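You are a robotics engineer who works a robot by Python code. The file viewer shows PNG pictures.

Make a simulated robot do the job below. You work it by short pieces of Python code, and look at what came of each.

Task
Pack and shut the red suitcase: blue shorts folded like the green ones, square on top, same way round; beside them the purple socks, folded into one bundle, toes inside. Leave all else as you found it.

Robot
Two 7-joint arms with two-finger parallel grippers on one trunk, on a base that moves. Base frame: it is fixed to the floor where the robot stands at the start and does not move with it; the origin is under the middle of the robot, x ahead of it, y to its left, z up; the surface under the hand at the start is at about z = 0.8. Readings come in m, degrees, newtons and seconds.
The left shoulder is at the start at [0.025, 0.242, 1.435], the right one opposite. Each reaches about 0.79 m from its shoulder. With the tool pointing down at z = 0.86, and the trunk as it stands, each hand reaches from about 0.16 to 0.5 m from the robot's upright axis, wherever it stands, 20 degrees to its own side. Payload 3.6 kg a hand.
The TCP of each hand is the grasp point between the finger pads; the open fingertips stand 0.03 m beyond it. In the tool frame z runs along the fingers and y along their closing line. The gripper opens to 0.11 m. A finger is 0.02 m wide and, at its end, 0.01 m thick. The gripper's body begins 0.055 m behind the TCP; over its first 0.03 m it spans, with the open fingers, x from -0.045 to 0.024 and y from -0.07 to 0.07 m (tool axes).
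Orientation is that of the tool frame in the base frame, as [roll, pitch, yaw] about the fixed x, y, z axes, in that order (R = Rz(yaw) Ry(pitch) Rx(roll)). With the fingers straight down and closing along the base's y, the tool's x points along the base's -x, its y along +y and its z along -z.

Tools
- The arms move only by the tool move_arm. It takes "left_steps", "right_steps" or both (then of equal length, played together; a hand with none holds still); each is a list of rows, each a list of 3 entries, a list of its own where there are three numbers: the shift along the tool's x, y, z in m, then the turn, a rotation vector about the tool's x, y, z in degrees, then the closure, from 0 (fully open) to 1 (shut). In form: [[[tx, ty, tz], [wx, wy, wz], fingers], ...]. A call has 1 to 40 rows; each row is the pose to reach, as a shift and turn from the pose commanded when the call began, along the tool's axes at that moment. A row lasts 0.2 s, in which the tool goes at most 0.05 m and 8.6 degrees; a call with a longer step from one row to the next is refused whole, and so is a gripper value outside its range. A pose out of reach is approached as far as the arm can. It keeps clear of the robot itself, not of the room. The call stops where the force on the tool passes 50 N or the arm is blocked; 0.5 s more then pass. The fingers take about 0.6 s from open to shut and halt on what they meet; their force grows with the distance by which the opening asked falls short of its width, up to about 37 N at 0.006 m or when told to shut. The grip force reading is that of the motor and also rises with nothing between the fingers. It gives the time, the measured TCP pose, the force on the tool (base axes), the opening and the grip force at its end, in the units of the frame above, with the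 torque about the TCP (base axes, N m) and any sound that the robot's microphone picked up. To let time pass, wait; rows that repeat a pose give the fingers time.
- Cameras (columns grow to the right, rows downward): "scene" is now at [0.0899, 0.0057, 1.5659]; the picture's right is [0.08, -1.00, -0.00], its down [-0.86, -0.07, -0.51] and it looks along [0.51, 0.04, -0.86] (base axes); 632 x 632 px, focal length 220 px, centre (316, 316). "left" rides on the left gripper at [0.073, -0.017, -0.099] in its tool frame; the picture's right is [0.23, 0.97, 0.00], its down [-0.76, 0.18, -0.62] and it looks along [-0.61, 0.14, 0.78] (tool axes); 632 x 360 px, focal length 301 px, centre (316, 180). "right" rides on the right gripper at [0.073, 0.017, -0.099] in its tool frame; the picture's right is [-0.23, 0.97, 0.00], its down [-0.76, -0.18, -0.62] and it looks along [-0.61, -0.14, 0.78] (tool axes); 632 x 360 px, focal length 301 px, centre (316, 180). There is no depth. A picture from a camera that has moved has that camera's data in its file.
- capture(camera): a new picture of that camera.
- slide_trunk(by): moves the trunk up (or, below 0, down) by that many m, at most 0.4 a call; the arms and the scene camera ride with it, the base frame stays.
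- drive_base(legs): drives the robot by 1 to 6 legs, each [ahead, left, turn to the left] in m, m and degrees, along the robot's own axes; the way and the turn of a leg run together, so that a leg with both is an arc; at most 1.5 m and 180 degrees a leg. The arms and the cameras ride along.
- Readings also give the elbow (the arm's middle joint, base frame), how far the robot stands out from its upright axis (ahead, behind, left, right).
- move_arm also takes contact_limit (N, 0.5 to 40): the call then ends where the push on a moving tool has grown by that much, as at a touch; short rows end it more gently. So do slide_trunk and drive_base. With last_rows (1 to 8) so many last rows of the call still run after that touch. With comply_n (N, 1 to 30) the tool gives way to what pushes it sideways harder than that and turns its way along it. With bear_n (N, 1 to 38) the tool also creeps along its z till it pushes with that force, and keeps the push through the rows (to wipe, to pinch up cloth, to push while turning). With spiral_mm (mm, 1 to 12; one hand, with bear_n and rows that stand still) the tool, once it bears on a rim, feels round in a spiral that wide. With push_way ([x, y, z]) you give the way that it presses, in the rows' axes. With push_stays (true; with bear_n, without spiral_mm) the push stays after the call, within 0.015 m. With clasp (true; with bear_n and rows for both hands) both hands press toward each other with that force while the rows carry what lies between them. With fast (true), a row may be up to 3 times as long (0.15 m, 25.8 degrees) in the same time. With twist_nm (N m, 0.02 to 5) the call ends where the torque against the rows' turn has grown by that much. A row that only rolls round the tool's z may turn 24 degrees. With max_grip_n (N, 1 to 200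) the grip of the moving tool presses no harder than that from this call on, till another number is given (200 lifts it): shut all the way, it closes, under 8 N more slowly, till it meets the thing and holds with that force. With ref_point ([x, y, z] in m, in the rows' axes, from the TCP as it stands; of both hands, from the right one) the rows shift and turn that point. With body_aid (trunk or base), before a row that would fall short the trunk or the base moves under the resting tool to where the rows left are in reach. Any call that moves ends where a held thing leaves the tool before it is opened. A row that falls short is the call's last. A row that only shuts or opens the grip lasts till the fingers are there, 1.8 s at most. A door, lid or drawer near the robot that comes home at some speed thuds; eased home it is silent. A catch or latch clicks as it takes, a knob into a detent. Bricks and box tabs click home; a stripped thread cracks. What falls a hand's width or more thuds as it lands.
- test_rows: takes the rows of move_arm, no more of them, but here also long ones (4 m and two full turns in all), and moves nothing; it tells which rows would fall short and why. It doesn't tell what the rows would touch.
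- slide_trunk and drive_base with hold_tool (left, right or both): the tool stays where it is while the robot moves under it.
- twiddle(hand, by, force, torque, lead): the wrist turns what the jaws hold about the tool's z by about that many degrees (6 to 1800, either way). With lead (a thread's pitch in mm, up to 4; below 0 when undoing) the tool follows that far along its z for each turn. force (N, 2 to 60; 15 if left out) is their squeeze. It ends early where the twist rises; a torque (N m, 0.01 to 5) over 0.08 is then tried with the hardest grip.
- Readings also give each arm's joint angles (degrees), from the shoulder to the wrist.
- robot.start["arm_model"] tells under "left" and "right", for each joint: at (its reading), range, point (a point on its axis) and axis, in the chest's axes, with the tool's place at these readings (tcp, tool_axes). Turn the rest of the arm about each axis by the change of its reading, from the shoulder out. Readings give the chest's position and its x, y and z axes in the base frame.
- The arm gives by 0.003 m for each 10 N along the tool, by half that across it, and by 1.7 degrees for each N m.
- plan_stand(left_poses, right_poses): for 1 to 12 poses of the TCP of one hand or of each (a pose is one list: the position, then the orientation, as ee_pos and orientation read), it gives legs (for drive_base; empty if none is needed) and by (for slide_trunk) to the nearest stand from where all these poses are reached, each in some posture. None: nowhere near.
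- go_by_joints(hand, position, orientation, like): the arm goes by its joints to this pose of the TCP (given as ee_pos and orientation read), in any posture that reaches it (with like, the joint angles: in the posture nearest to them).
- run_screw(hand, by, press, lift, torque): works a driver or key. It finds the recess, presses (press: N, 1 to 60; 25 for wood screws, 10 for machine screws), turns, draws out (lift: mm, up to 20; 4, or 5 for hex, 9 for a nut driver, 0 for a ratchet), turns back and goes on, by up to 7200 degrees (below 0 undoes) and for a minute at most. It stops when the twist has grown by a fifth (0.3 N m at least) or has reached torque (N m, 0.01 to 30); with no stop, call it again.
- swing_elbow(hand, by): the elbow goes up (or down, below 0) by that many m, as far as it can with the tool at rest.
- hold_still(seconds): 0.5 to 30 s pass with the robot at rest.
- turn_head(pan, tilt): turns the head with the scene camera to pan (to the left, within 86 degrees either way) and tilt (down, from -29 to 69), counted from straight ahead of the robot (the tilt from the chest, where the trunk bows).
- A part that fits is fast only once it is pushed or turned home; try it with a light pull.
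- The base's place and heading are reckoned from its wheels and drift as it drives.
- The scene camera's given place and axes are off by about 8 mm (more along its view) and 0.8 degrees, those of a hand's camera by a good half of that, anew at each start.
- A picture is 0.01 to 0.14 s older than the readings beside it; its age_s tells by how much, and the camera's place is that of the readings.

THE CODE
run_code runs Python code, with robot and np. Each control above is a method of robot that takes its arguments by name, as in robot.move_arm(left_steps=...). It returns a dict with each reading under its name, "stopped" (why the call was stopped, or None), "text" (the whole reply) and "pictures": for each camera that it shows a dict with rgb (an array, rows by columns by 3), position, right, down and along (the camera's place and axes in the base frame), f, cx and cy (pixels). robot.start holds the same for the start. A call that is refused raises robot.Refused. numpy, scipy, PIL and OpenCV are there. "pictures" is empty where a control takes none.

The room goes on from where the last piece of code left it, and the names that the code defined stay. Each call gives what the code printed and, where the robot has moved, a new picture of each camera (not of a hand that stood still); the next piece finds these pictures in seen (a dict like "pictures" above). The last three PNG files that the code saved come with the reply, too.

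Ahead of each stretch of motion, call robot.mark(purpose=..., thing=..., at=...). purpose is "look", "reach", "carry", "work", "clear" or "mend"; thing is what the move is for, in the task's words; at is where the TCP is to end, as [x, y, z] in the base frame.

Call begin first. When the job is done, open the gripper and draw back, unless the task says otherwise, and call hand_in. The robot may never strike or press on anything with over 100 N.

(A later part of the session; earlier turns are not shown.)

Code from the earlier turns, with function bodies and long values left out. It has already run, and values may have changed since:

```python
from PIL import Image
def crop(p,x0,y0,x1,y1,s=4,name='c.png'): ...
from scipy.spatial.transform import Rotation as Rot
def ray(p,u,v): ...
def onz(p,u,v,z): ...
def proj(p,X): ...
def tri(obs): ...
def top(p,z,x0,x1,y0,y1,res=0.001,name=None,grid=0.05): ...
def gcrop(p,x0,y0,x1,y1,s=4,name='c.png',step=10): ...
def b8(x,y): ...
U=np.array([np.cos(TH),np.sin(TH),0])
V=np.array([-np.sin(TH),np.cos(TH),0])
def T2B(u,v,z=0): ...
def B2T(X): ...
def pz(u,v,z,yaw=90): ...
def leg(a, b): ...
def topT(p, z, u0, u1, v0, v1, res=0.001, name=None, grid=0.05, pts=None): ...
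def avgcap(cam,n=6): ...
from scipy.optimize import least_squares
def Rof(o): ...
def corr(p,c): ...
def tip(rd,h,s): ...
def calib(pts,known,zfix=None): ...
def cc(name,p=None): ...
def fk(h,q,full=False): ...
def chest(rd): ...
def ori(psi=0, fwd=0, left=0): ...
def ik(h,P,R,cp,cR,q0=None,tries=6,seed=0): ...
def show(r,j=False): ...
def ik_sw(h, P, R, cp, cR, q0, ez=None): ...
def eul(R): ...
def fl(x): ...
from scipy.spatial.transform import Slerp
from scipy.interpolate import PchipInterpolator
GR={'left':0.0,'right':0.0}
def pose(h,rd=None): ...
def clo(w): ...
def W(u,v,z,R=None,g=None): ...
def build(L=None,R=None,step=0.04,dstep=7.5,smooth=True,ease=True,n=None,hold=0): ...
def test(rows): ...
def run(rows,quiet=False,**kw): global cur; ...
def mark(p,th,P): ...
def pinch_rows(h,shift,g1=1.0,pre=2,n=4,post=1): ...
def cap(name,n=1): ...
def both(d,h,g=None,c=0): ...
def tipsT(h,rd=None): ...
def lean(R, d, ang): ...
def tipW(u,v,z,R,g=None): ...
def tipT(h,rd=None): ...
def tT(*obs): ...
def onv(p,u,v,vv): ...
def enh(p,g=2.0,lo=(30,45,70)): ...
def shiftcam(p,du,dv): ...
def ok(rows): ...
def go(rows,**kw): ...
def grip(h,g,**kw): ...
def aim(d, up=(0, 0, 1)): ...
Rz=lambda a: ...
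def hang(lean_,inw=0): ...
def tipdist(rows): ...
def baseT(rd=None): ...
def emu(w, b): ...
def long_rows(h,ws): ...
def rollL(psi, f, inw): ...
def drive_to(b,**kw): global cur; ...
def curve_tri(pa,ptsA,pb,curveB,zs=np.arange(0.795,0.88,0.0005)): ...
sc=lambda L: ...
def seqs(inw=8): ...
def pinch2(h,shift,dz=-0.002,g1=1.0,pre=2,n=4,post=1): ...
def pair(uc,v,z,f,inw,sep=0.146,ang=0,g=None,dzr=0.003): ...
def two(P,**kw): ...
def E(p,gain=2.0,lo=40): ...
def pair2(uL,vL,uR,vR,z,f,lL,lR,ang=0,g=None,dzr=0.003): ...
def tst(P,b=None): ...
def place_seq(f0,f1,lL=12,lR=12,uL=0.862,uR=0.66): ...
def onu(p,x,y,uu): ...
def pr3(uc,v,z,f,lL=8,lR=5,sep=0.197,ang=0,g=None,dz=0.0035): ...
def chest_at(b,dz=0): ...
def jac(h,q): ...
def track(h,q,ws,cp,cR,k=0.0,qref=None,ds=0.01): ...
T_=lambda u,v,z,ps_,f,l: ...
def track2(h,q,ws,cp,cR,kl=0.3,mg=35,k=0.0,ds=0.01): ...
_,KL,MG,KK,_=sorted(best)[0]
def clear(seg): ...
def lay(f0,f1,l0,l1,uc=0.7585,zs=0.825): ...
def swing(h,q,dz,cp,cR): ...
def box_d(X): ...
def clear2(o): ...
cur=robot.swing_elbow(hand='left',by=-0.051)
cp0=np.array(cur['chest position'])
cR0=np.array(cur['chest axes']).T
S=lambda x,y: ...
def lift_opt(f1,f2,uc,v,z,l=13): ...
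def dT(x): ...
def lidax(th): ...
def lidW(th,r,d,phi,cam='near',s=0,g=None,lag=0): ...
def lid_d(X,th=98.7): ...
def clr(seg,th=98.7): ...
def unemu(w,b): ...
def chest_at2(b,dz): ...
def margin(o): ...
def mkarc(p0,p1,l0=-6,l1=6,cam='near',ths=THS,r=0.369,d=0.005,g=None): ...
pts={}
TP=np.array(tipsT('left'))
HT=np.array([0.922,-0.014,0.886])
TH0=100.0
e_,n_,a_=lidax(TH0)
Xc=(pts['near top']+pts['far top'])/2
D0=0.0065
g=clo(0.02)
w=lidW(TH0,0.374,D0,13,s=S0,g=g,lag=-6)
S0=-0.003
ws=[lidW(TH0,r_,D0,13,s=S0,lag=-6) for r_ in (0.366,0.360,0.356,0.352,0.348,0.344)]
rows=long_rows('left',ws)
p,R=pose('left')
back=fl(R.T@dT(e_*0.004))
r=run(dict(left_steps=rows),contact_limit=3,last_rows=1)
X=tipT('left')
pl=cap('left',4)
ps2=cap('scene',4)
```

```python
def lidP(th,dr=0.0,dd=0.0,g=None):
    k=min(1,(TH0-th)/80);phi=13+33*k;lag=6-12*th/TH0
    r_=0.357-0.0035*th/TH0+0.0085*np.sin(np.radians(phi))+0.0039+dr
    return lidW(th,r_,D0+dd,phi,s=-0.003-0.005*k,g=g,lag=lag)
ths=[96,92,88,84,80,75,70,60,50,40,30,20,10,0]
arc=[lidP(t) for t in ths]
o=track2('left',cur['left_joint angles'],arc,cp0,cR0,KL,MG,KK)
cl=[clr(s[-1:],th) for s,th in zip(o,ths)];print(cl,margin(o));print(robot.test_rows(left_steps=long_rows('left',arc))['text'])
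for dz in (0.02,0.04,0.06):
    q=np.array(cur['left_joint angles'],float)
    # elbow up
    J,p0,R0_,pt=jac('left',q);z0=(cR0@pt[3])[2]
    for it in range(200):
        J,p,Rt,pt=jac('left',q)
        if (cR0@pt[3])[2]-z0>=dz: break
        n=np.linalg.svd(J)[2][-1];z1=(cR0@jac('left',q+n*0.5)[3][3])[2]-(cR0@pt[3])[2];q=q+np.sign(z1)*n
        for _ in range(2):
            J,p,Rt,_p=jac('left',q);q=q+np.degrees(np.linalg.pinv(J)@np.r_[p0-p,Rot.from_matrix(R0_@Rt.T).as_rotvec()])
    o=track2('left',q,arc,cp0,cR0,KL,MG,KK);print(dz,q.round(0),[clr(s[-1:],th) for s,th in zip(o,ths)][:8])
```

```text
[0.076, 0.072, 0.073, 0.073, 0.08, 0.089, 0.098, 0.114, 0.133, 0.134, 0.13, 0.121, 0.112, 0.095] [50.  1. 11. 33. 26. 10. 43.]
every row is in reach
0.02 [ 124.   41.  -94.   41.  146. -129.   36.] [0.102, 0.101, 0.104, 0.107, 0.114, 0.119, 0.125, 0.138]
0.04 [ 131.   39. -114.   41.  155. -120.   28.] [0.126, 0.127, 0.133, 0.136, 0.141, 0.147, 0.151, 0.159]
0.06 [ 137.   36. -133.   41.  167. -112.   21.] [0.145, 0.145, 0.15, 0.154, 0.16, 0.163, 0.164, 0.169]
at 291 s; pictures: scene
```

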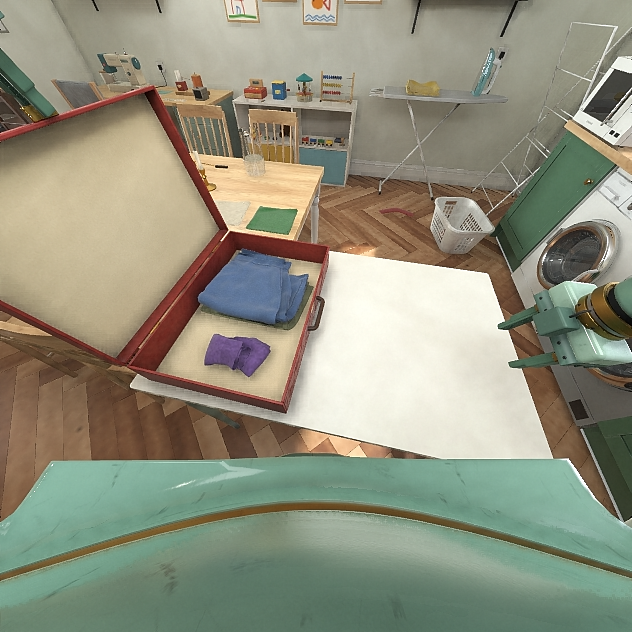

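```python
def lidP(th,dr=0.0,dd=0.0,g=None,prof=None):
    prof=prof or PROF
    phi=float(PchipInterpolator(prof[0],prof[1])(np.clip(th,0,100)));k=(phi-13)/33;lag=6-12*th/TH0
    r_=0.357-0.0035*th/TH0+0.0085*abs(np.sin(np.radians(phi)))+0.0039+dr
    return lidW(th,r_,D0+dd,phi,s=-0.003-0.005*k,g=g,lag=lag)
for prof in [([0,15,45,75,90,100],[46,44,25,8,8,13]),([0,15,45,75,90,100],[46,44,22,3,5,13]),([0,15,45,75,90,100],[46,44,28,12,11,13])]:
    arc=[lidP(t,prof=prof) for t in ths]
    o=track2('left',cur['left_joint angles'],arc,cp0,cR0,KL,MG,KK)
    print([clr(s[-1:],th) for s,th in zip(o,ths)],margin(o));print(robot.test_rows(left_steps=long_rows('left',arc))['text'][:200])
```

```text
[0.085, 0.08, 0.083, 0.086, 0.089, 0.094, 0.101, 0.117, 0.14, 0.155, 0.145, 0.129, 0.114, 0.095] [44.  0. 11. 41. 20. 10. 44.]
every row is in reach
[0.089, 0.086, 0.089, 0.093, 0.099, 0.103, 0.108, 0.122, 0.144, 0.163, 0.151, 0.132, 0.114, 0.095] [41.  0. 10. 40. 14. 10. 44.]
every row is in reach
[0.081, 0.075, 0.077, 0.079, 0.082, 0.089, 0.096, 0.114, 0.137, 0.147, 0.14, 0.128, 0.114, 0.095] [46.  0. 11. 39. 23. 10. 44.]
every row is in reach
at 291 s; pictures: scene
```

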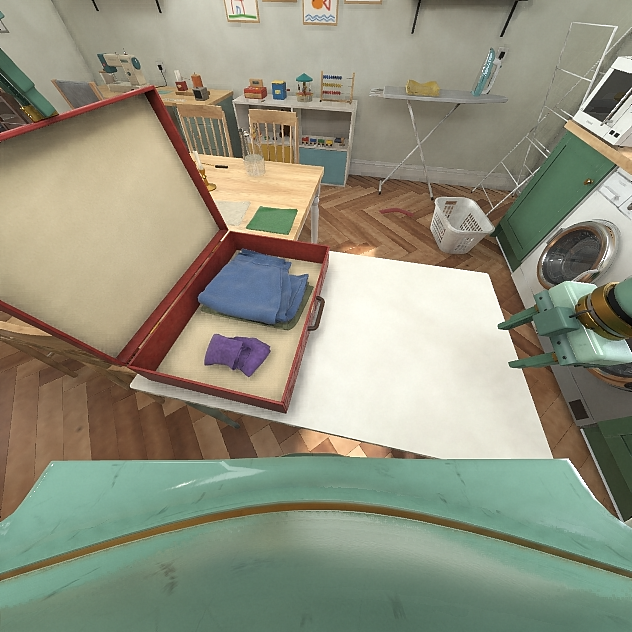

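```python
PROF=([0,15,45,75,90,100],[46,44,22,3,5,13])
mark('work','red suitcase: shut the lid',lidP(0)[0])
r=go(dict(left_steps=long_rows('left',[lidP(t) for t in (98.5,97,95.5)])),contact_limit=8)
if not r['stopped'] and 'a touch' not in r['text']:
    r=go(dict(left_steps=long_rows('left',[lidP(t) for t in (93.5,91,88,85,82,79,76,73,70,67.5,66)])))
    print(cur['left_joint angles'])
pl=cap('left',4);ps2=cap('scene',4)
gcrop(pl,250,50,400,200,6,'a.png')
X=proj(ps2,pose('left')[0]+pose('left')[1][:,2]*0.03).astype(int);print(X)
gcrop(E(ps2,1.2,0),max(0,X[0]-45),X[1]-45,max(0,X[0]-45)+90,X[1]+45,10,'b.png')
```

```text
left [ 0.9629 -0.0135  1.2721] z [-0.01 -0.15 -0.99] y [ 1.   -0.03 -0.01] F [0.7, 0.7, -0.2] w 0.0098 gf 0.2 elbow [0.92 0.26 1.32] 
right [0.166  0.1053 1.0211] z [ 0.13 -0.17 -0.98] y [-0.13  0.97 -0.19] F [0.2, -0.5, 0.0] w 0.0608 gf 0.0 elbow [-0.08  0.33  1.22] 
clock 292.6 stopped None base [0.458 0.485] -78.8 chest [0.466 0.443 1.221] out [0.62, 0.29, 0.48, 0.62]
["left joints allow a turn about the tool's z of: [240.0, -140.0]"]
left [ 0.7681 -0.0063  1.2431] z [ 0.43 -0.12 -0.89] y [ 0.9  -0.03  0.44] F [-1.0, 0.7, -0.3] w 0.0096 gf 0.4 elbow [0.86 0.24 1.37] 
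right [0.1657 0.1053 1.021 ] z [ 0.13 -0.17 -0.98] y [-0.13  0.97 -0.19] F [-0.1, -0.8, 0.1] w 0.0608 gf 0.1 elbow [-0.08  0.33  1.22] 
clock 295.2 stopped None base [0.458 0.485] -78.8 chest [0.466 0.443 1.221] out [0.58, 0.29, 0.42, 0.62]
["left joints allow a turn about the tool's z of: [280.0, -120.0]"]
[128.5, 25.4, -102.4, 81.1, 145.4, -137.7, 86.9]
[169 149]
at 295 s; pictures: scene, left, a.png, b.png
```

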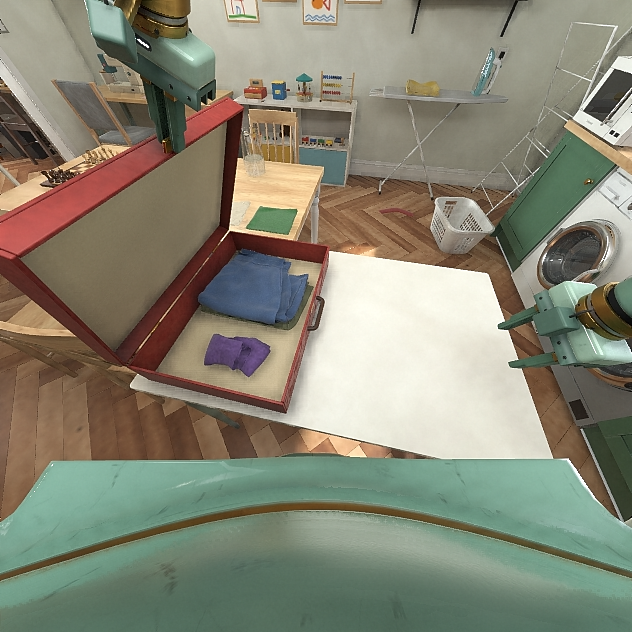

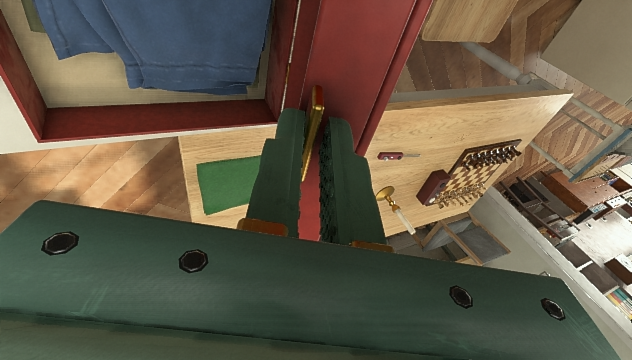

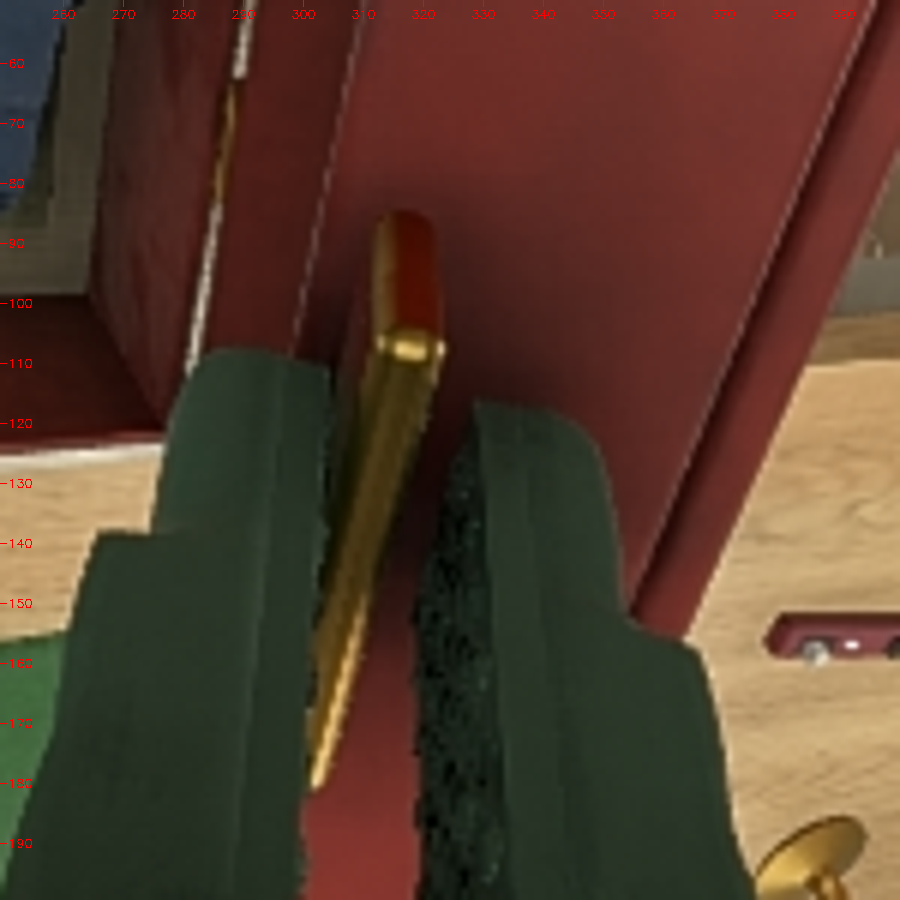

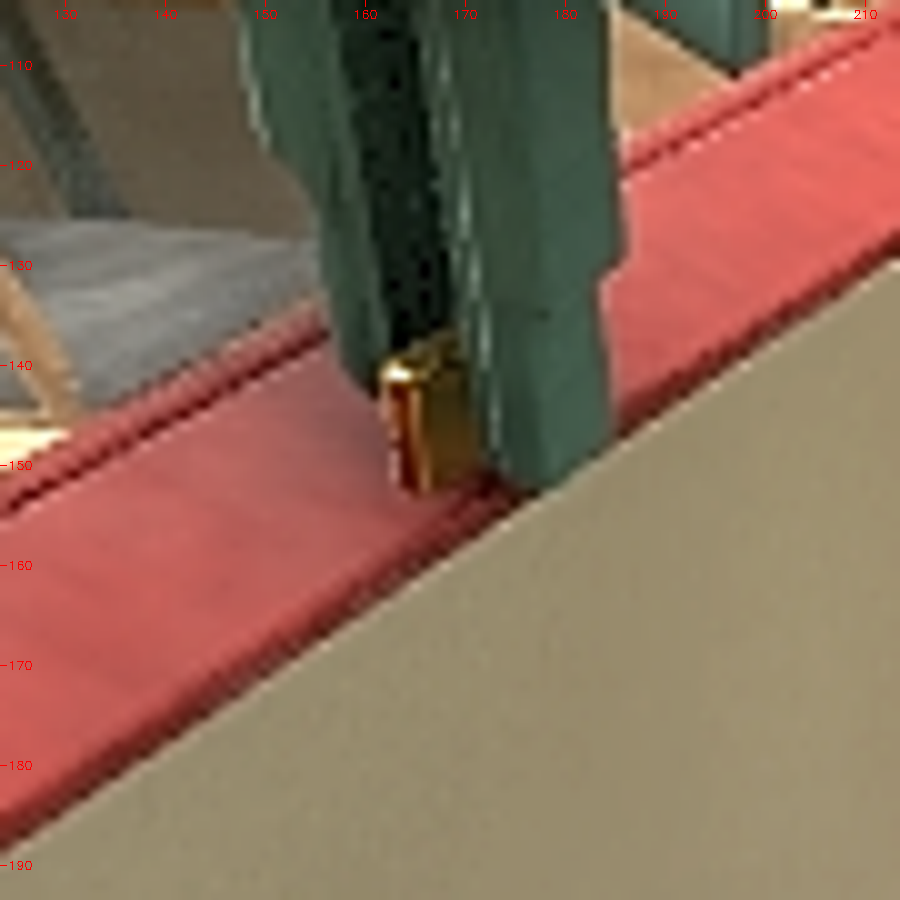

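```python
ths2=[64,60.5,56.5,52.5,48.5,44.5,40.5,36.5,32.5,29,26.5,25]
arc=[lidP(t) for t in ths2]
o=track2('left',cur['left_joint angles'],arc+[lidP(t) for t in (15,8,0)],cp0,cR0,KL,MG,KK)
print([clr(s[-1:],th) for s,th in zip(o,ths2+[15,8,0])],margin(o));print(robot.test_rows(left_steps=long_rows('left',arc+[lidP(t) for t in (15,8,0,-1.5)]))['text'][:200])
r=go(dict(left_steps=long_rows('left',arc)))
print(cur['left_joint angles'])
pl=cap('left',4);ps2=cap('scene',4)
gcrop(pl,250,50,400,200,6,'a.png')
X=proj(ps2,pose('left')[0]+pose('left')[1][:,2]*0.03).astype(int);print(X)
gcrop(E(ps2,1.2,0),max(0,X[0]-45),X[1]-45,max(0,X[0]-45)+90,X[1]+45,10,'b.png')
```

```text
[0.113, 0.118, 0.127, 0.136, 0.145, 0.156, 0.161, 0.158, 0.153, 0.147, 0.143, 0.14, 0.122, 0.111, 0.095] [42.  1. 11. 43. 19. 10. 44.]
every row is in reach
left [0.5727 0.0118 1.0577] z [ 0.66 -0.66 -0.37] y [ 0.47 -0.02  0.88] F [-3.0, 1.6, -0.3] w 0.01 gf 1.3 elbow [0.68 0.17 1.3 ] 
right [0.1654 0.1054 1.0209] z [ 0.13 -0.17 -0.98] y [-0.13  0.97 -0.19] F [0.0, -0.4, 0.4] w 0.0608 gf 0.1 elbow [-0.08  0.33  1.22] 
clock 298.1 stopped None base [0.458 0.485] -78.8 chest [0.465 0.443 1.222] out [0.52, 0.29, 0.3, 0.62]
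["left joints allow a turn about the tool's z of: [310.0, -60.0]"]
[115.1, -11.3, -123.3, 99.7, 111.8, -135.5, 123.1]
[295 254]
at 298 s; pictures: scene, left, a.png, b.png
```

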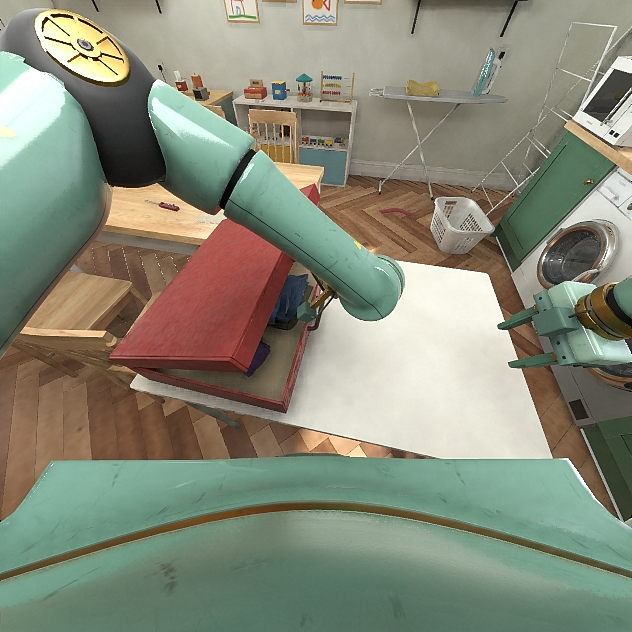

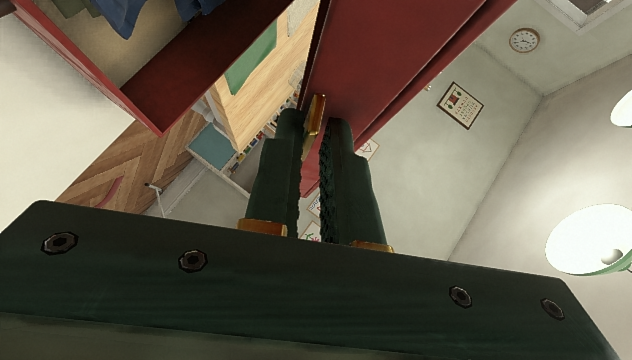

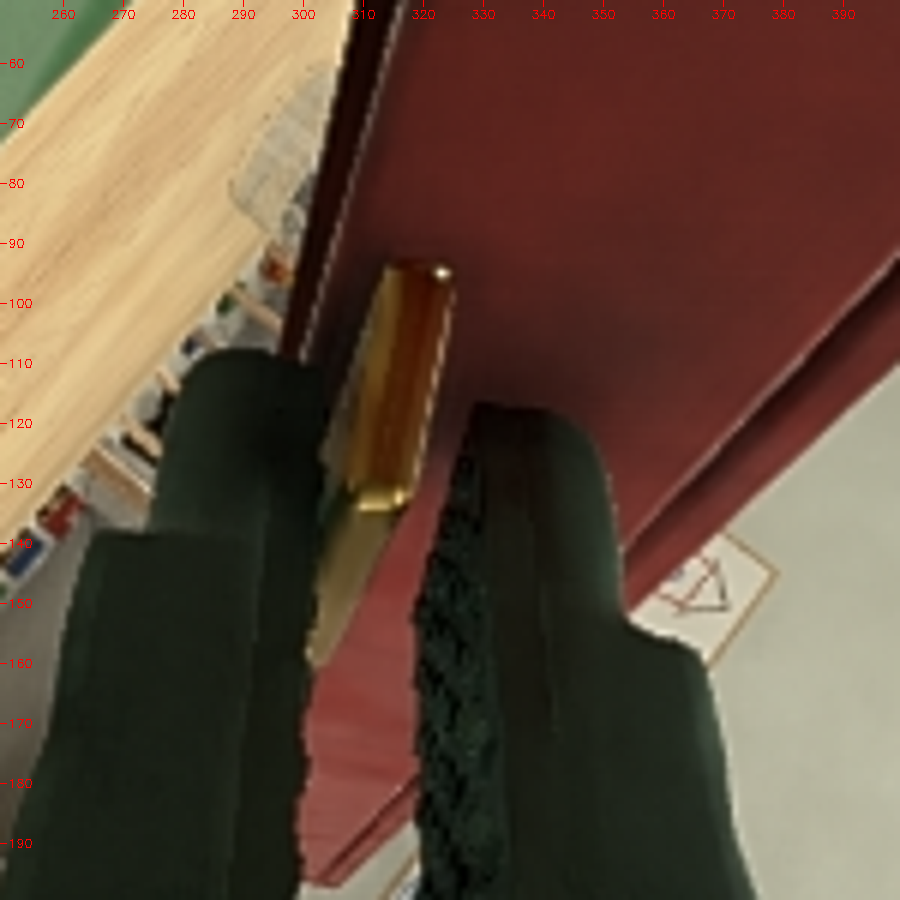

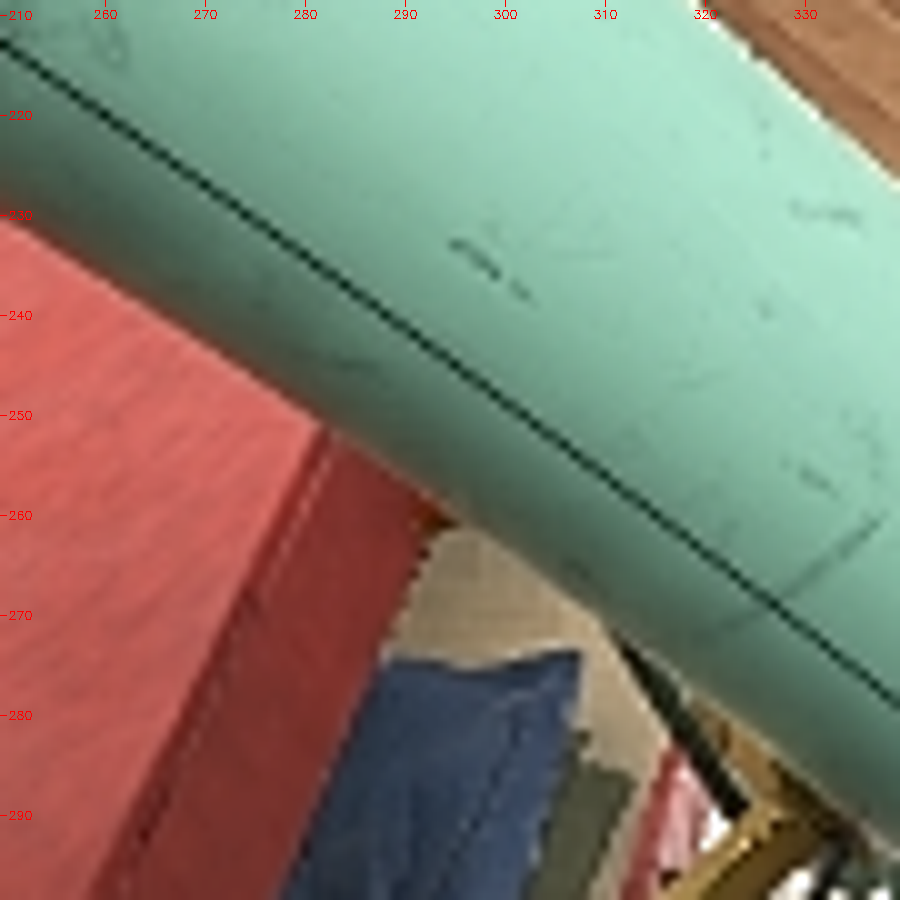

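```python
def tabfit(p,th,obs,L=0.042,Hh=0.019):
    e,n,a=[dT(x) for x in lidax(th)]
    def f(x):
        P=np.array([x[:3]+a*L/2,x[:3]+a*L/2+e*Hh,x[:3]-a*L/2+e*Hh]);return (proj(p,P)-np.array(obs)).ravel()
    s=least_squares(f,pose('left')[0]+pose('left')[1][:,2]*0.035);return B2T(s.x),np.abs(s.fun).max()
Xb,er=tabfit(pl,25,[(319.5,93),(313,133),(300,160)])
e_,n_,a_=lidax(25);X=tipT('left');print(Xb.round(4),er,'tab base r,d,s',np.round([(Xb-HT)@e_,(Xb-HT)@n_,(Xb-HT)@a_],4),'tip r',round((X-HT)@e_,4))
print('corner r',np.round([(x-HT)@e_ for x in tipsT('left')],4))
F=np.array(cur['left_force']);FT=np.array([F@U,F@V,F[2]]);print('F e,n,a',np.round([FT@e_,FT@n_,FT@a_],1))
print('front rim far corner',B2T(onz(pl,162,137,0.885)).round(3))
```

```text
[ 0.5965 -0.0101  1.044 ] 1.2734837701687525 tab base r,d,s [ 0.3617  0.0056 -0.008 ] tip r 0.3666
corner r [0.3727 0.3721 0.36   0.3595 0.3732 0.3737 0.3605 0.3611]
F e,n,a [ 2.9 -1.7  0.3]
front rim far corner [ 0.549 -0.258  0.885]
at 298 s; pictures: none, as the robot has not moved
```

```python
phi25=float(PchipInterpolator(*PROF)(25));print(phi25)
PROF=([0,12,25,45,75,90,100],[43,42.5,phi25,22,3,5,13])
def lidQ(th,dr=0.0012,g=None):
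    P,R,_=lidP(max(th,0),dr=dr)
    if th<0: P=P+np.array([0,0,0.365*np.radians(th)])
    return (P,R,g)
A=[lidQ(t) for t in (23,20,16.5,13,10,7.3,5.2,3.7,2.8)];Bq=[lidQ(t) for t in (2.0,1.2,0.5,-0.2,-0.9,-1.6,-2.3)]
t=robot.test_rows(left_steps=long_rows('left',A+Bq))['text'];print(t[:300])
if 'every row' in t:
    r=go(dict(left_steps=long_rows('left',A)));print([l for l in r['text'].split('\n') if 'sound' in l.lower() or 'click' in l.lower() or 'thud' in l.lower()])
    pl=cap('left',4);ps2=cap('scene',4)
    Image.fromarray(E(pl,1.6,0)['rgb']).resize((1264,720),Image.BICUBIC).save('a.png')
    gcrop(E(ps2,1.2,0),110,200,400,430,4,'b.png')
```

```text
38.87546780229707
every row is in reach
left [0.5326 0.0137 0.9129] z [ 0.7  -0.71 -0.11] y [ 0.15 -0.    0.99] F [-5.7, 1.9, -2.1] w 0.0102 gf 2.0 elbow [0.62 0.19 1.12] 
right [0.1649 0.105  1.0207] z [ 0.13 -0.17 -0.98] y [-0.13  0.97 -0.19] F [-0.1, -0.3, 0.3] w 0.0608 gf 0.2 elbow [-0.08  0.33  1.22] 
clock 300.2 stopped None base [0.458 0.485] -78.8 chest [0.465 0.443 1.22 ] out [0.51, 0.29, 0.31, 0.62]
["left joints allow a turn about the tool's z of: [300.0, -40.0]"]
[]
at 300 s; pictures: scene, left, a.png, b.png
```

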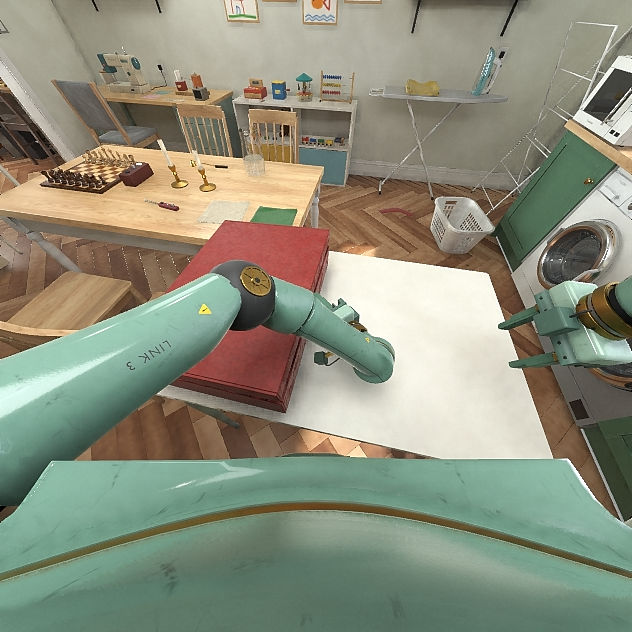

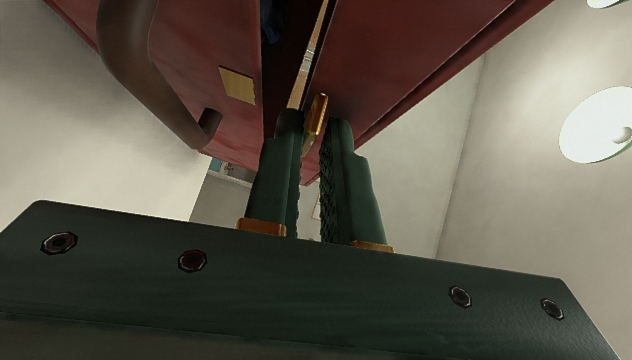

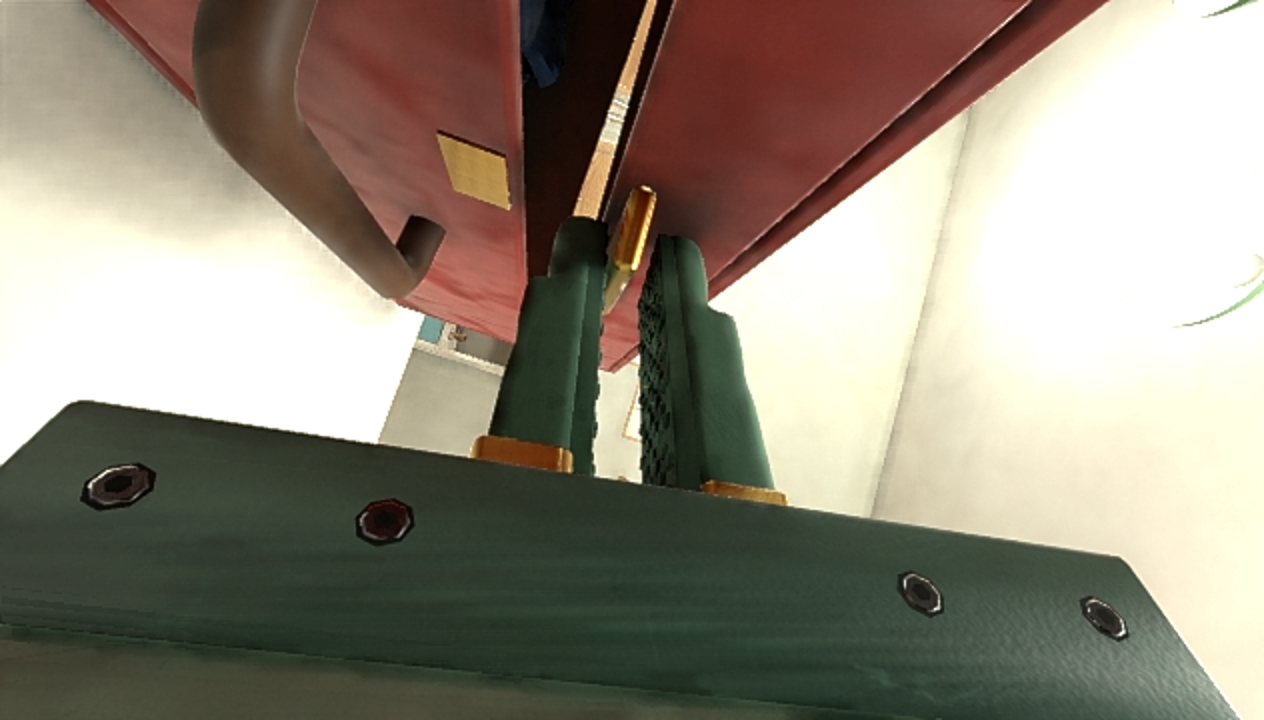

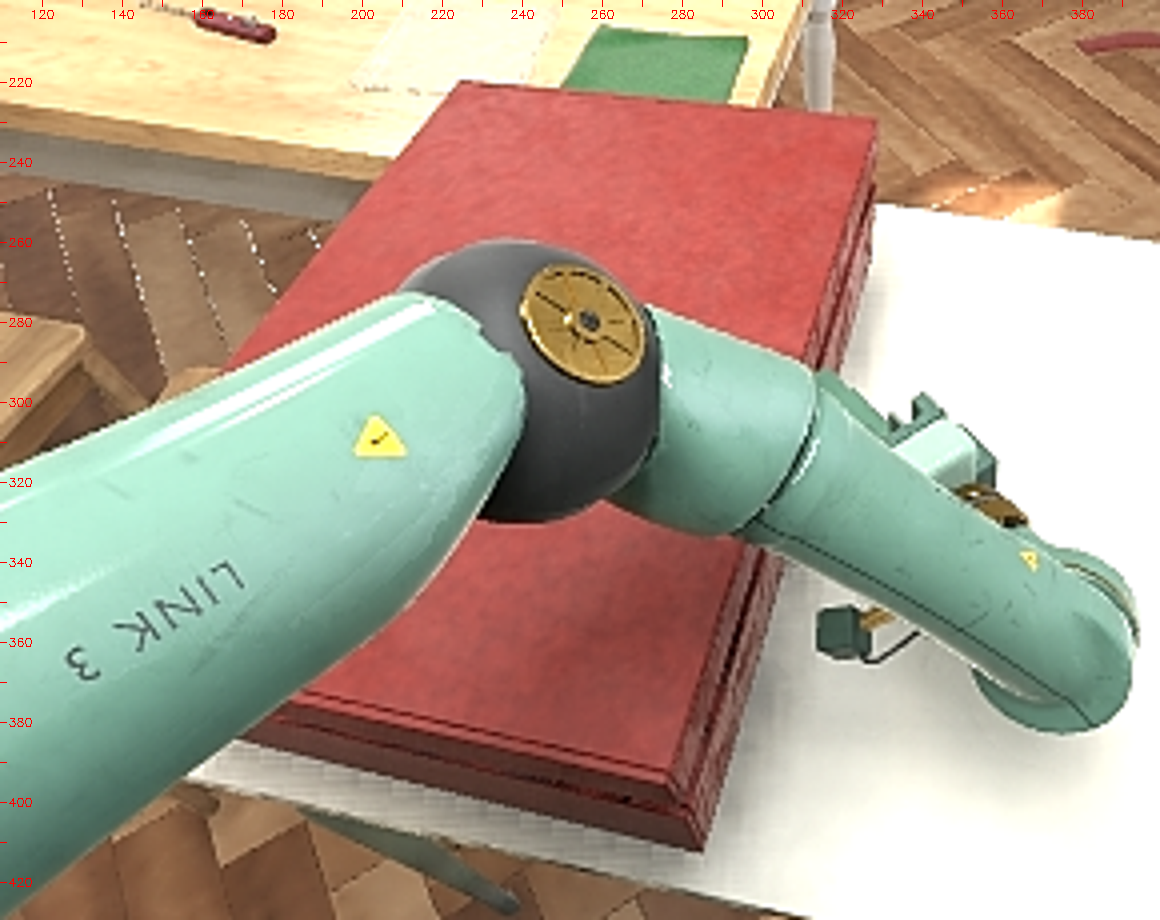

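```python
Bq=[lidQ(t,dr=d_) for t,d_ in ((2.3,0.0038),(1.5,0.0045),(0.8,0.0045),(0.1,0.0045),(-0.5,0.0045),(-1.1,0.0045),(-1.7,0.0045),(-2.3,0.0045))]
r=go(dict(left_steps=long_rows('left',Bq[:2])),quiet=True)
print(cur['left_force'])
r=go(dict(left_steps=long_rows('left',Bq[2:])),contact_limit=9)
print([l for l in r['text'].split('\n') if not l.startswith(('left_','right_','chest','left joints','right joints'))]);print(tipT('left'))
pl=cap('left',4);ps2=cap('scene',4)
Image.fromarray(E(pl,1.6,0)['rgb']).resize((1264,720),Image.BICUBIC).save('a.png')
gcrop(E(ps2,1.2,0),110,200,400,430,4,'b.png')
```

```text
[-2.7, 0.8, -2.0]
left [0.5306 0.0118 0.8879] z [ 0.71 -0.7  -0.07] y [ 0.09 -0.    1.  ] F [-1.0, 0.7, 3.8] w 0.01 gf 1.8 elbow [0.62 0.21 1.07] 
right [0.1654 0.1056 1.021 ] z [ 0.13 -0.17 -0.98] y [-0.13  0.97 -0.19] F [0.3, -0.6, 0.3] w 0.0608 gf 0.1 elbow [-0.08  0.33  1.22] 
clock 302.9 stopped stopped in row 6 (left hand): the force on the tool changed by as much as was asked; the commanded pose now lies on the row's line, as far along as the tool got base [0.458 0.485] -78.8 chest [0.466 0.444 1.221] out [0.51, 0.29, 0.31, 0.62]
["left joints allow a turn about the tool's z of: [290.0, -100.0]", "stopped in row 6 (left hand): the force on the tool changed by as much as was asked; the commanded pose now lies on the row's line, as far along as the tool got"]
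['clock: 302.9', 'trunk travel left (down, up): [-0.335, 0.428]', 'robot x, y, heading: [0.9889, 0.3891, -99.3]', 'stands out: [0.51, 0.29, 0.31, 0.62]', 'head pan, tilt: [0.0, 54.9]', "stopped in row 6 (left hand): the force on the tool changed by as much as was asked; the commanded pose now lies on the row's line, as far along as the tool got"]
[ 0.55179661 -0.00935082  0.88581167]
at 303 s; pictures: scene, left, a.png, b.png
```

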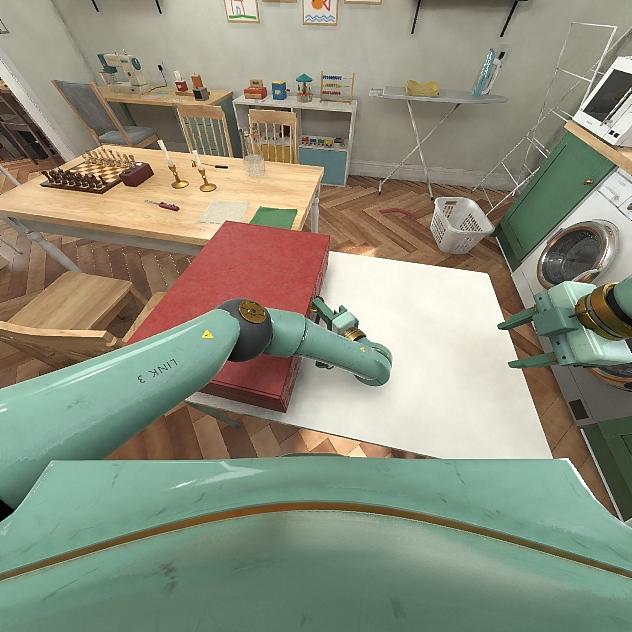

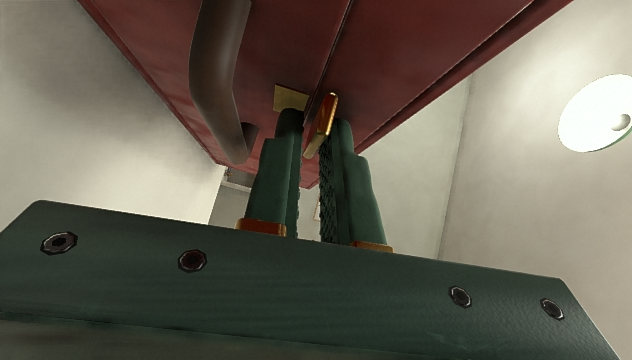

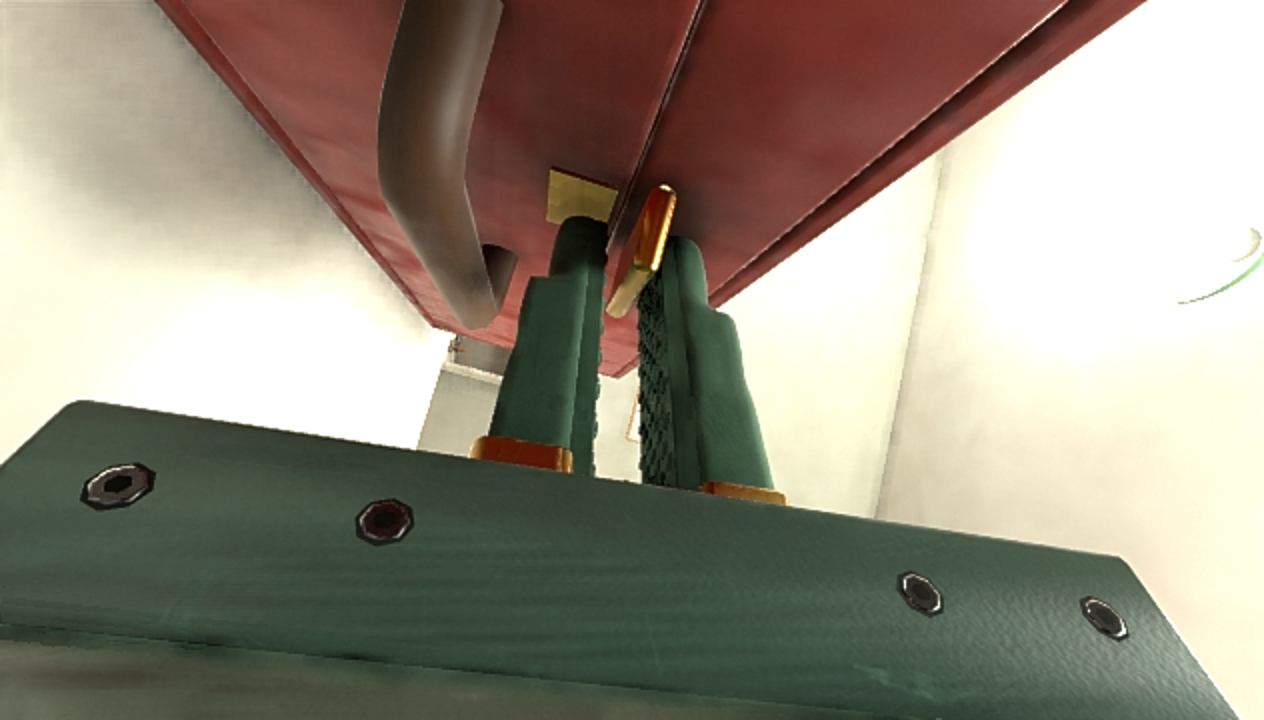

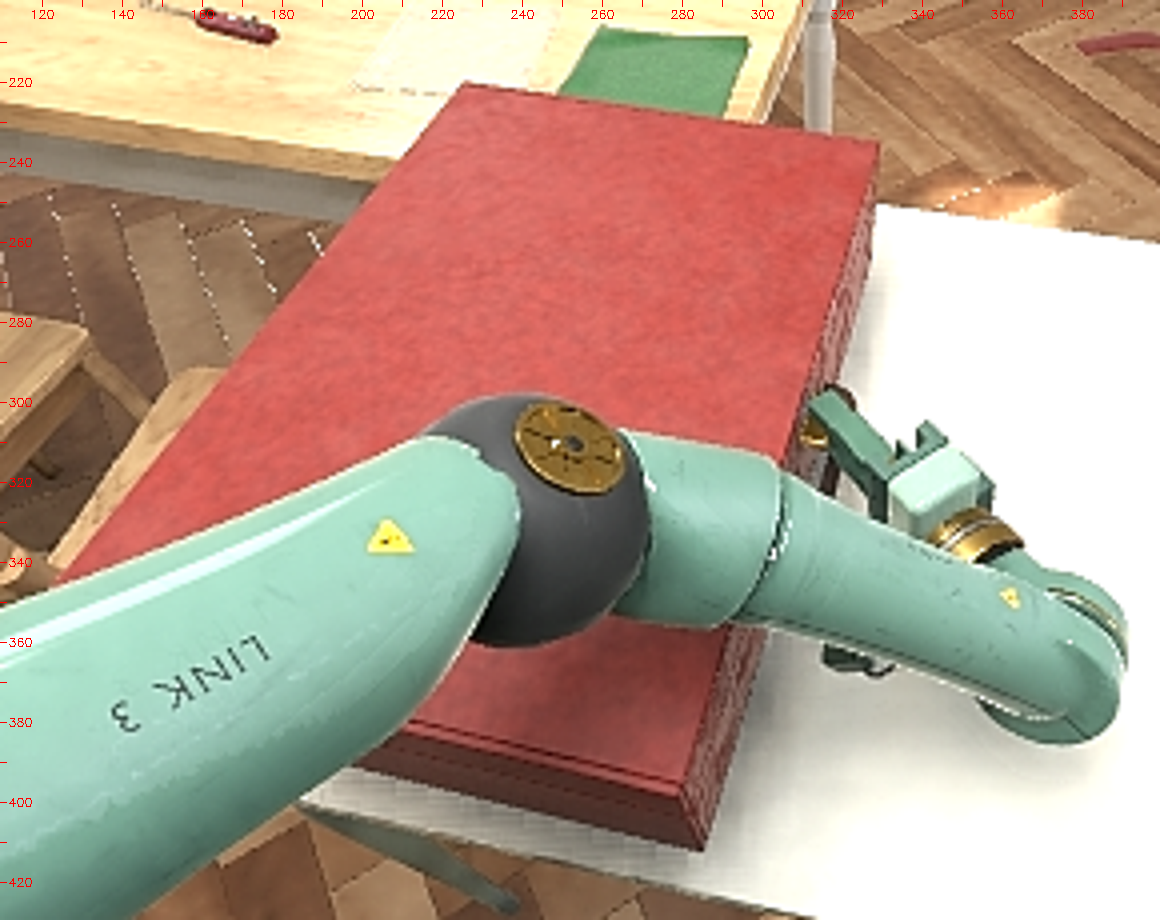

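```python
pl=cap('left',8)
gcrop(E(pl,2.2,0),260,0,400,130,8,'a.png')
print(r['text'])
# seam width on the front wall's plane
for x,y in ((347,3),(351,3),(333,45),(336,45)): print(onu(pl,x,y,0.560))
```

```text
clock: 302.9
left_ee_pos: [0.8911, -0.0798, 0.8879]
left_orientation: [94.0, 3.7, 24.9]
left_force: [-1.0, 0.7, 3.8]
left_wrist_torque: [-0.09, -0.11, 0.05]
left_grip_width: 0.01
left_finger_force: 1.8
left_joint angles: [69.2, -21.1, -128.0, 59.3, 84.8, -158.7, 116.1]
left_elbow: [1.045, 0.071, 1.0717]
right_ee_pos: [0.5819, 0.136, 1.021]
right_orientation: [-169.1, 6.2, 168.1]
right_force: [0.3, -0.6, 0.3]
right_wrist_torque: [0.08, 0.04, -0.01]
right_grip_width: 0.0608
right_finger_force: 0.1
right_joint angles: [88.8, 97.4, -85.6, 140.8, -122.1, 89.3, 110.9]
right_elbow: [0.433, 0.43, 1.2228]
left joints allow a turn about the tool's z of: [290.0, -100.0]
trunk travel left (down, up): [-0.335, 0.428]
robot x, y, heading: [0.9889, 0.3891, -99.3]
stands out: [0.51, 0.29, 0.31, 0.62]
chest position: [0.9814, 0.3475, 1.2214]
chest axes: [[-0.1626, -0.9796, -0.118], [0.9865, -0.1637, 0.0004], [-0.0197, -0.1164, 0.993]]
head pan, tilt: [0.0, 54.9]
stopped in row 6 (left hand): the force on the tool changed by as much as was asked; the commanded pose now lies on the row's line, as far along as the tool got
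[0.56  0.063 0.881]
[0.56  0.064 0.882]
[0.56  0.044 0.882]
[0.56  0.044 0.883]
at 303 s; pictures: a.png
```

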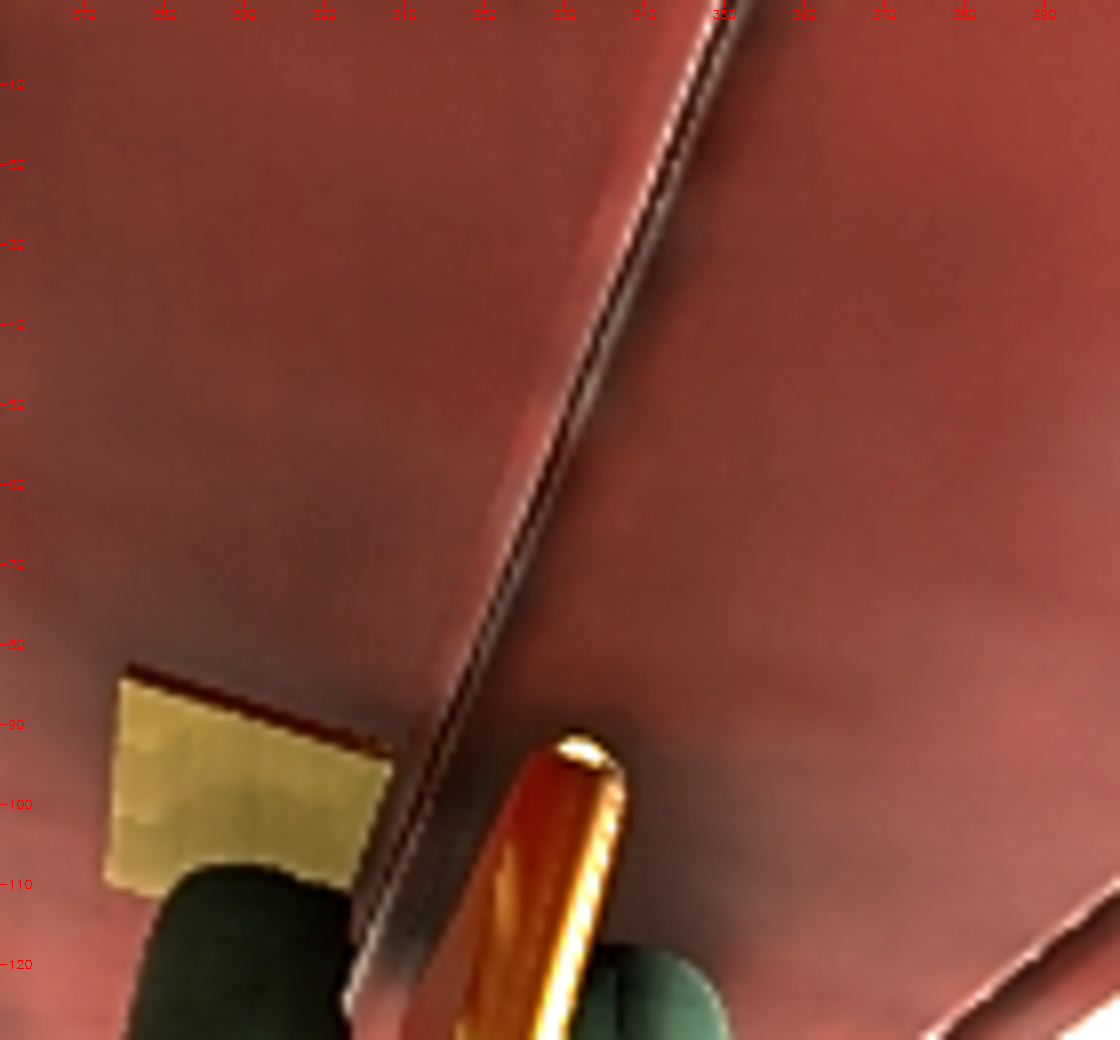

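```python
p,R=pose('left');X=tipT('left')
Rdown=ori(-20,35,25)
def mix(a): return Slerp([0,1],Rot.from_matrix([R,Rdown]))(a).as_matrix()
for end in [(0.52,0.08,1.04),(0.56,0.10,1.05)]:
    ws=[tipW(X[0]-0.002,X[1]+0.002,X[2]+0.003,R,clo(0.016)),tipW(X[0]-0.028,X[1]+0.022,X[2]+0.008,R,clo(0.018)),tipW(X[0]-0.042,X[1]+0.04,X[2]+0.06,mix(0.25),clo(0.04)),tipW(*end,mix(0.75),0.0)]
    rows=build(L=ws,R=[(None,None,GR['right'])]*3+[(None,None,0.0)],step=0.022,dstep=6)
    t=robot.test_rows(**rows)['text'];print(end,len(rows['left_steps']),t[:200])
    if 'every row' in t: break
print([(np.round(r_[0],3).tolist(),round(r_[2],2)) for r_ in rows['left_steps']][:5])
p0_,R0_=pose('left');m=[]
for r_ in rows['left_steps']:
    Pp=p0_+R0_@np.array(r_[0]);Rp=R0_@Rot.from_rotvec(r_[1],degrees=True).as_matrix();w_=(1-r_[2])*0.055+0.012
    Xs=np.array([B2T(Pp+Rp@np.array(x)) for x in [(0.01,w_,.03),(0.01,-w_,.03),(0.024,.07,-.055),(0.024,-.07,-.055),(.095,-.017,-.11)]])
    m.append(np.round(np.linalg.norm(np.maximum(0,np.maximum(np.array([0.56,-0.26,0.8])-Xs,Xs-np.array([0.93,0.255,0.925]))),axis=1),3).tolist())
print(m)
```

```text
(0.52, 0.08, 1.04) 11 left hand would fall short: row 2, 3, 4, 5, 6, 7 (row 2: joint 2, 6 at its end (1 is at the shoulder); short by 0.013 m and 0.0 degrees; another posture of the arm reaches the last pose; with body_aid
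(0.56, 0.1, 1.05) 13 left hand would fall short: row 2, 3, 4, 5, 6, 7, 8 (row 2: joint 2, 6 at its end (1 is at the shoulder); short by 0.012 m and 0.0 degrees; another posture of the arm reaches the last pose; with body_
[([-0.001, 0.004, -0.006], 0.85), ([-0.004, 0.004, -0.029], 0.84), ([-0.005, 0.011, -0.042], 0.8), ([-0.006, 0.03, -0.051], 0.73), ([-0.006, 0.053, -0.059], 0.67)]
[[0.004, 0.008, 0.063, 0.063, 0.047], [0.022, 0.026, 0.079, 0.081, 0.065], [0.03, 0.037, 0.09, 0.093, 0.076], [0.038, 0.045, 0.104, 0.104, 0.083], [0.053, 0.051, 0.121, 0.112, 0.089], [0.069, 0.055, 0.135, 0.116, 0.096], [0.084, 0.058, 0.147, 0.117, 0.105], [0.1, 0.061, 0.16, 0.119, 0.115], [0.116, 0.065, 0.173, 0.122, 0.125], [0.133, 0.07, 0.186, 0.126, 0.137], [0.149, 0.074, 0.199, 0.131, 0.149], [0.164, 0.08, 0.212, 0.137, 0.162], [0.171, 0.083, 0.219, 0.141, 0.169]]
at 303 s; pictures: scene
```

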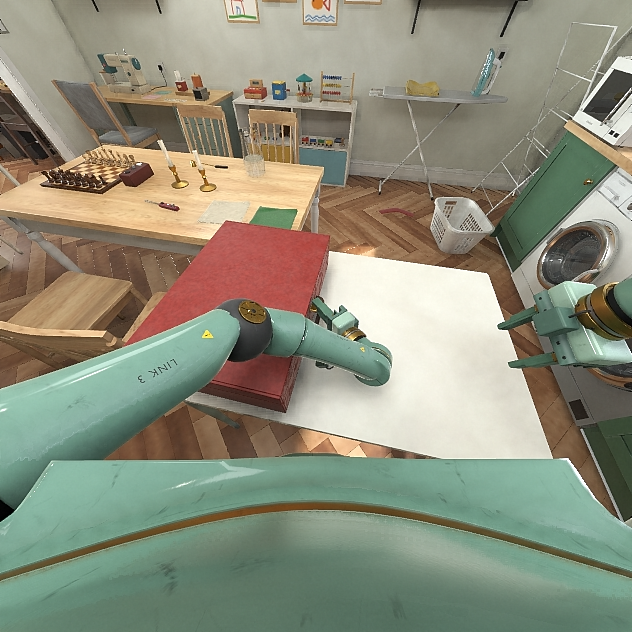

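```python
Wc=p-R[:,2]*0.2
def sw(a,dz,pit=0,g=None,du=0,dv=0):
    Rr=Rz(-a)@R
    if pit: 
        ax=np.cross(Rr[:,2],[0,0,-1.0]);ax/=np.linalg.norm(ax);Rn=Rot.from_rotvec(ax*np.radians(pit)).as_matrix()@Rr
    else: Rn=Rr
    return (Wc+Rr[:,2]*0.2+np.array([0,0,dz])+U*du+V*dv,Rn,g)
ws=[sw(1.0,0.003,0,clo(0.016)),sw(9,0.005,0,clo(0.018),dv=0.006),sw(14,0.05,8,clo(0.035),dv=0.02,du=0.005),sw(24,0.16,32,0.0,du=0.04,dv=0.08)]
print([B2T(w[0]+w[1][:,2]*0.03).round(3) for w in ws])
rows=build(L=ws,R=[(None,None,GR['right'])]*3+[(None,None,0.0)],step=0.02,dstep=4.5)
t=robot.test_rows(**rows)['text'];print(len(rows['left_steps']),t[:200])
m=[]
for r_ in rows['left_steps']:
    Pp=p0_+R0_@np.array(r_[0]);Rp=R0_@Rot.from_rotvec(r_[1],degrees=True).as_matrix();w_=(1-r_[2])*0.055+0.012
    Xs=np.array([B2T(Pp+Rp@np.array(x)) for x in [(0.01,w_,.03),(0.01,-w_,.03),(0.024,.07,-.055),(0.024,-.07,-.055),(.095,-.017,-.11)]])
    m.append((np.round(np.linalg.norm(np.maximum(0,np.maximum(np.array([0.56,-0.26,0.8])-Xs,Xs-np.array([0.93,0.255,0.925]))),axis=1),3).tolist(),Xs[1].round(3).tolist()))
for x in m: print(x)
```

```text
[array([ 0.549, -0.012,  0.889]), array([ 0.524, -0.027,  0.891]), array([ 0.513, -0.023,  0.932]), array([0.51 , 0.024, 1.03 ])]
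12 every row is in reach
([0.005, 0.008, 0.061, 0.061, 0.042], [0.552, -0.007, 0.869])
([0.018, 0.022, 0.068, 0.069, 0.044], [0.538, -0.017, 0.869])
([0.027, 0.032, 0.074, 0.075, 0.044], [0.528, -0.02, 0.87])
([0.033, 0.039, 0.088, 0.08, 0.044], [0.521, -0.018, 0.882])
([0.047, 0.043, 0.106, 0.082, 0.042], [0.517, -0.014, 0.9])
([0.063, 0.046, 0.122, 0.081, 0.051], [0.514, -0.009, 0.911])
([0.08, 0.049, 0.139, 0.081, 0.069], [0.511, -0.0, 0.922])
([0.099, 0.052, 0.155, 0.082, 0.09], [0.509, 0.01, 0.933])
([0.117, 0.058, 0.172, 0.089, 0.112], [0.506, 0.023, 0.945])
([0.135, 0.065, 0.189, 0.099, 0.135], [0.504, 0.037, 0.957])
([0.152, 0.073, 0.205, 0.113, 0.158], [0.502, 0.054, 0.969])
([0.16, 0.078, 0.213, 0.121, 0.169], [0.501, 0.063, 0.976])
at 303 s; pictures: scene
```

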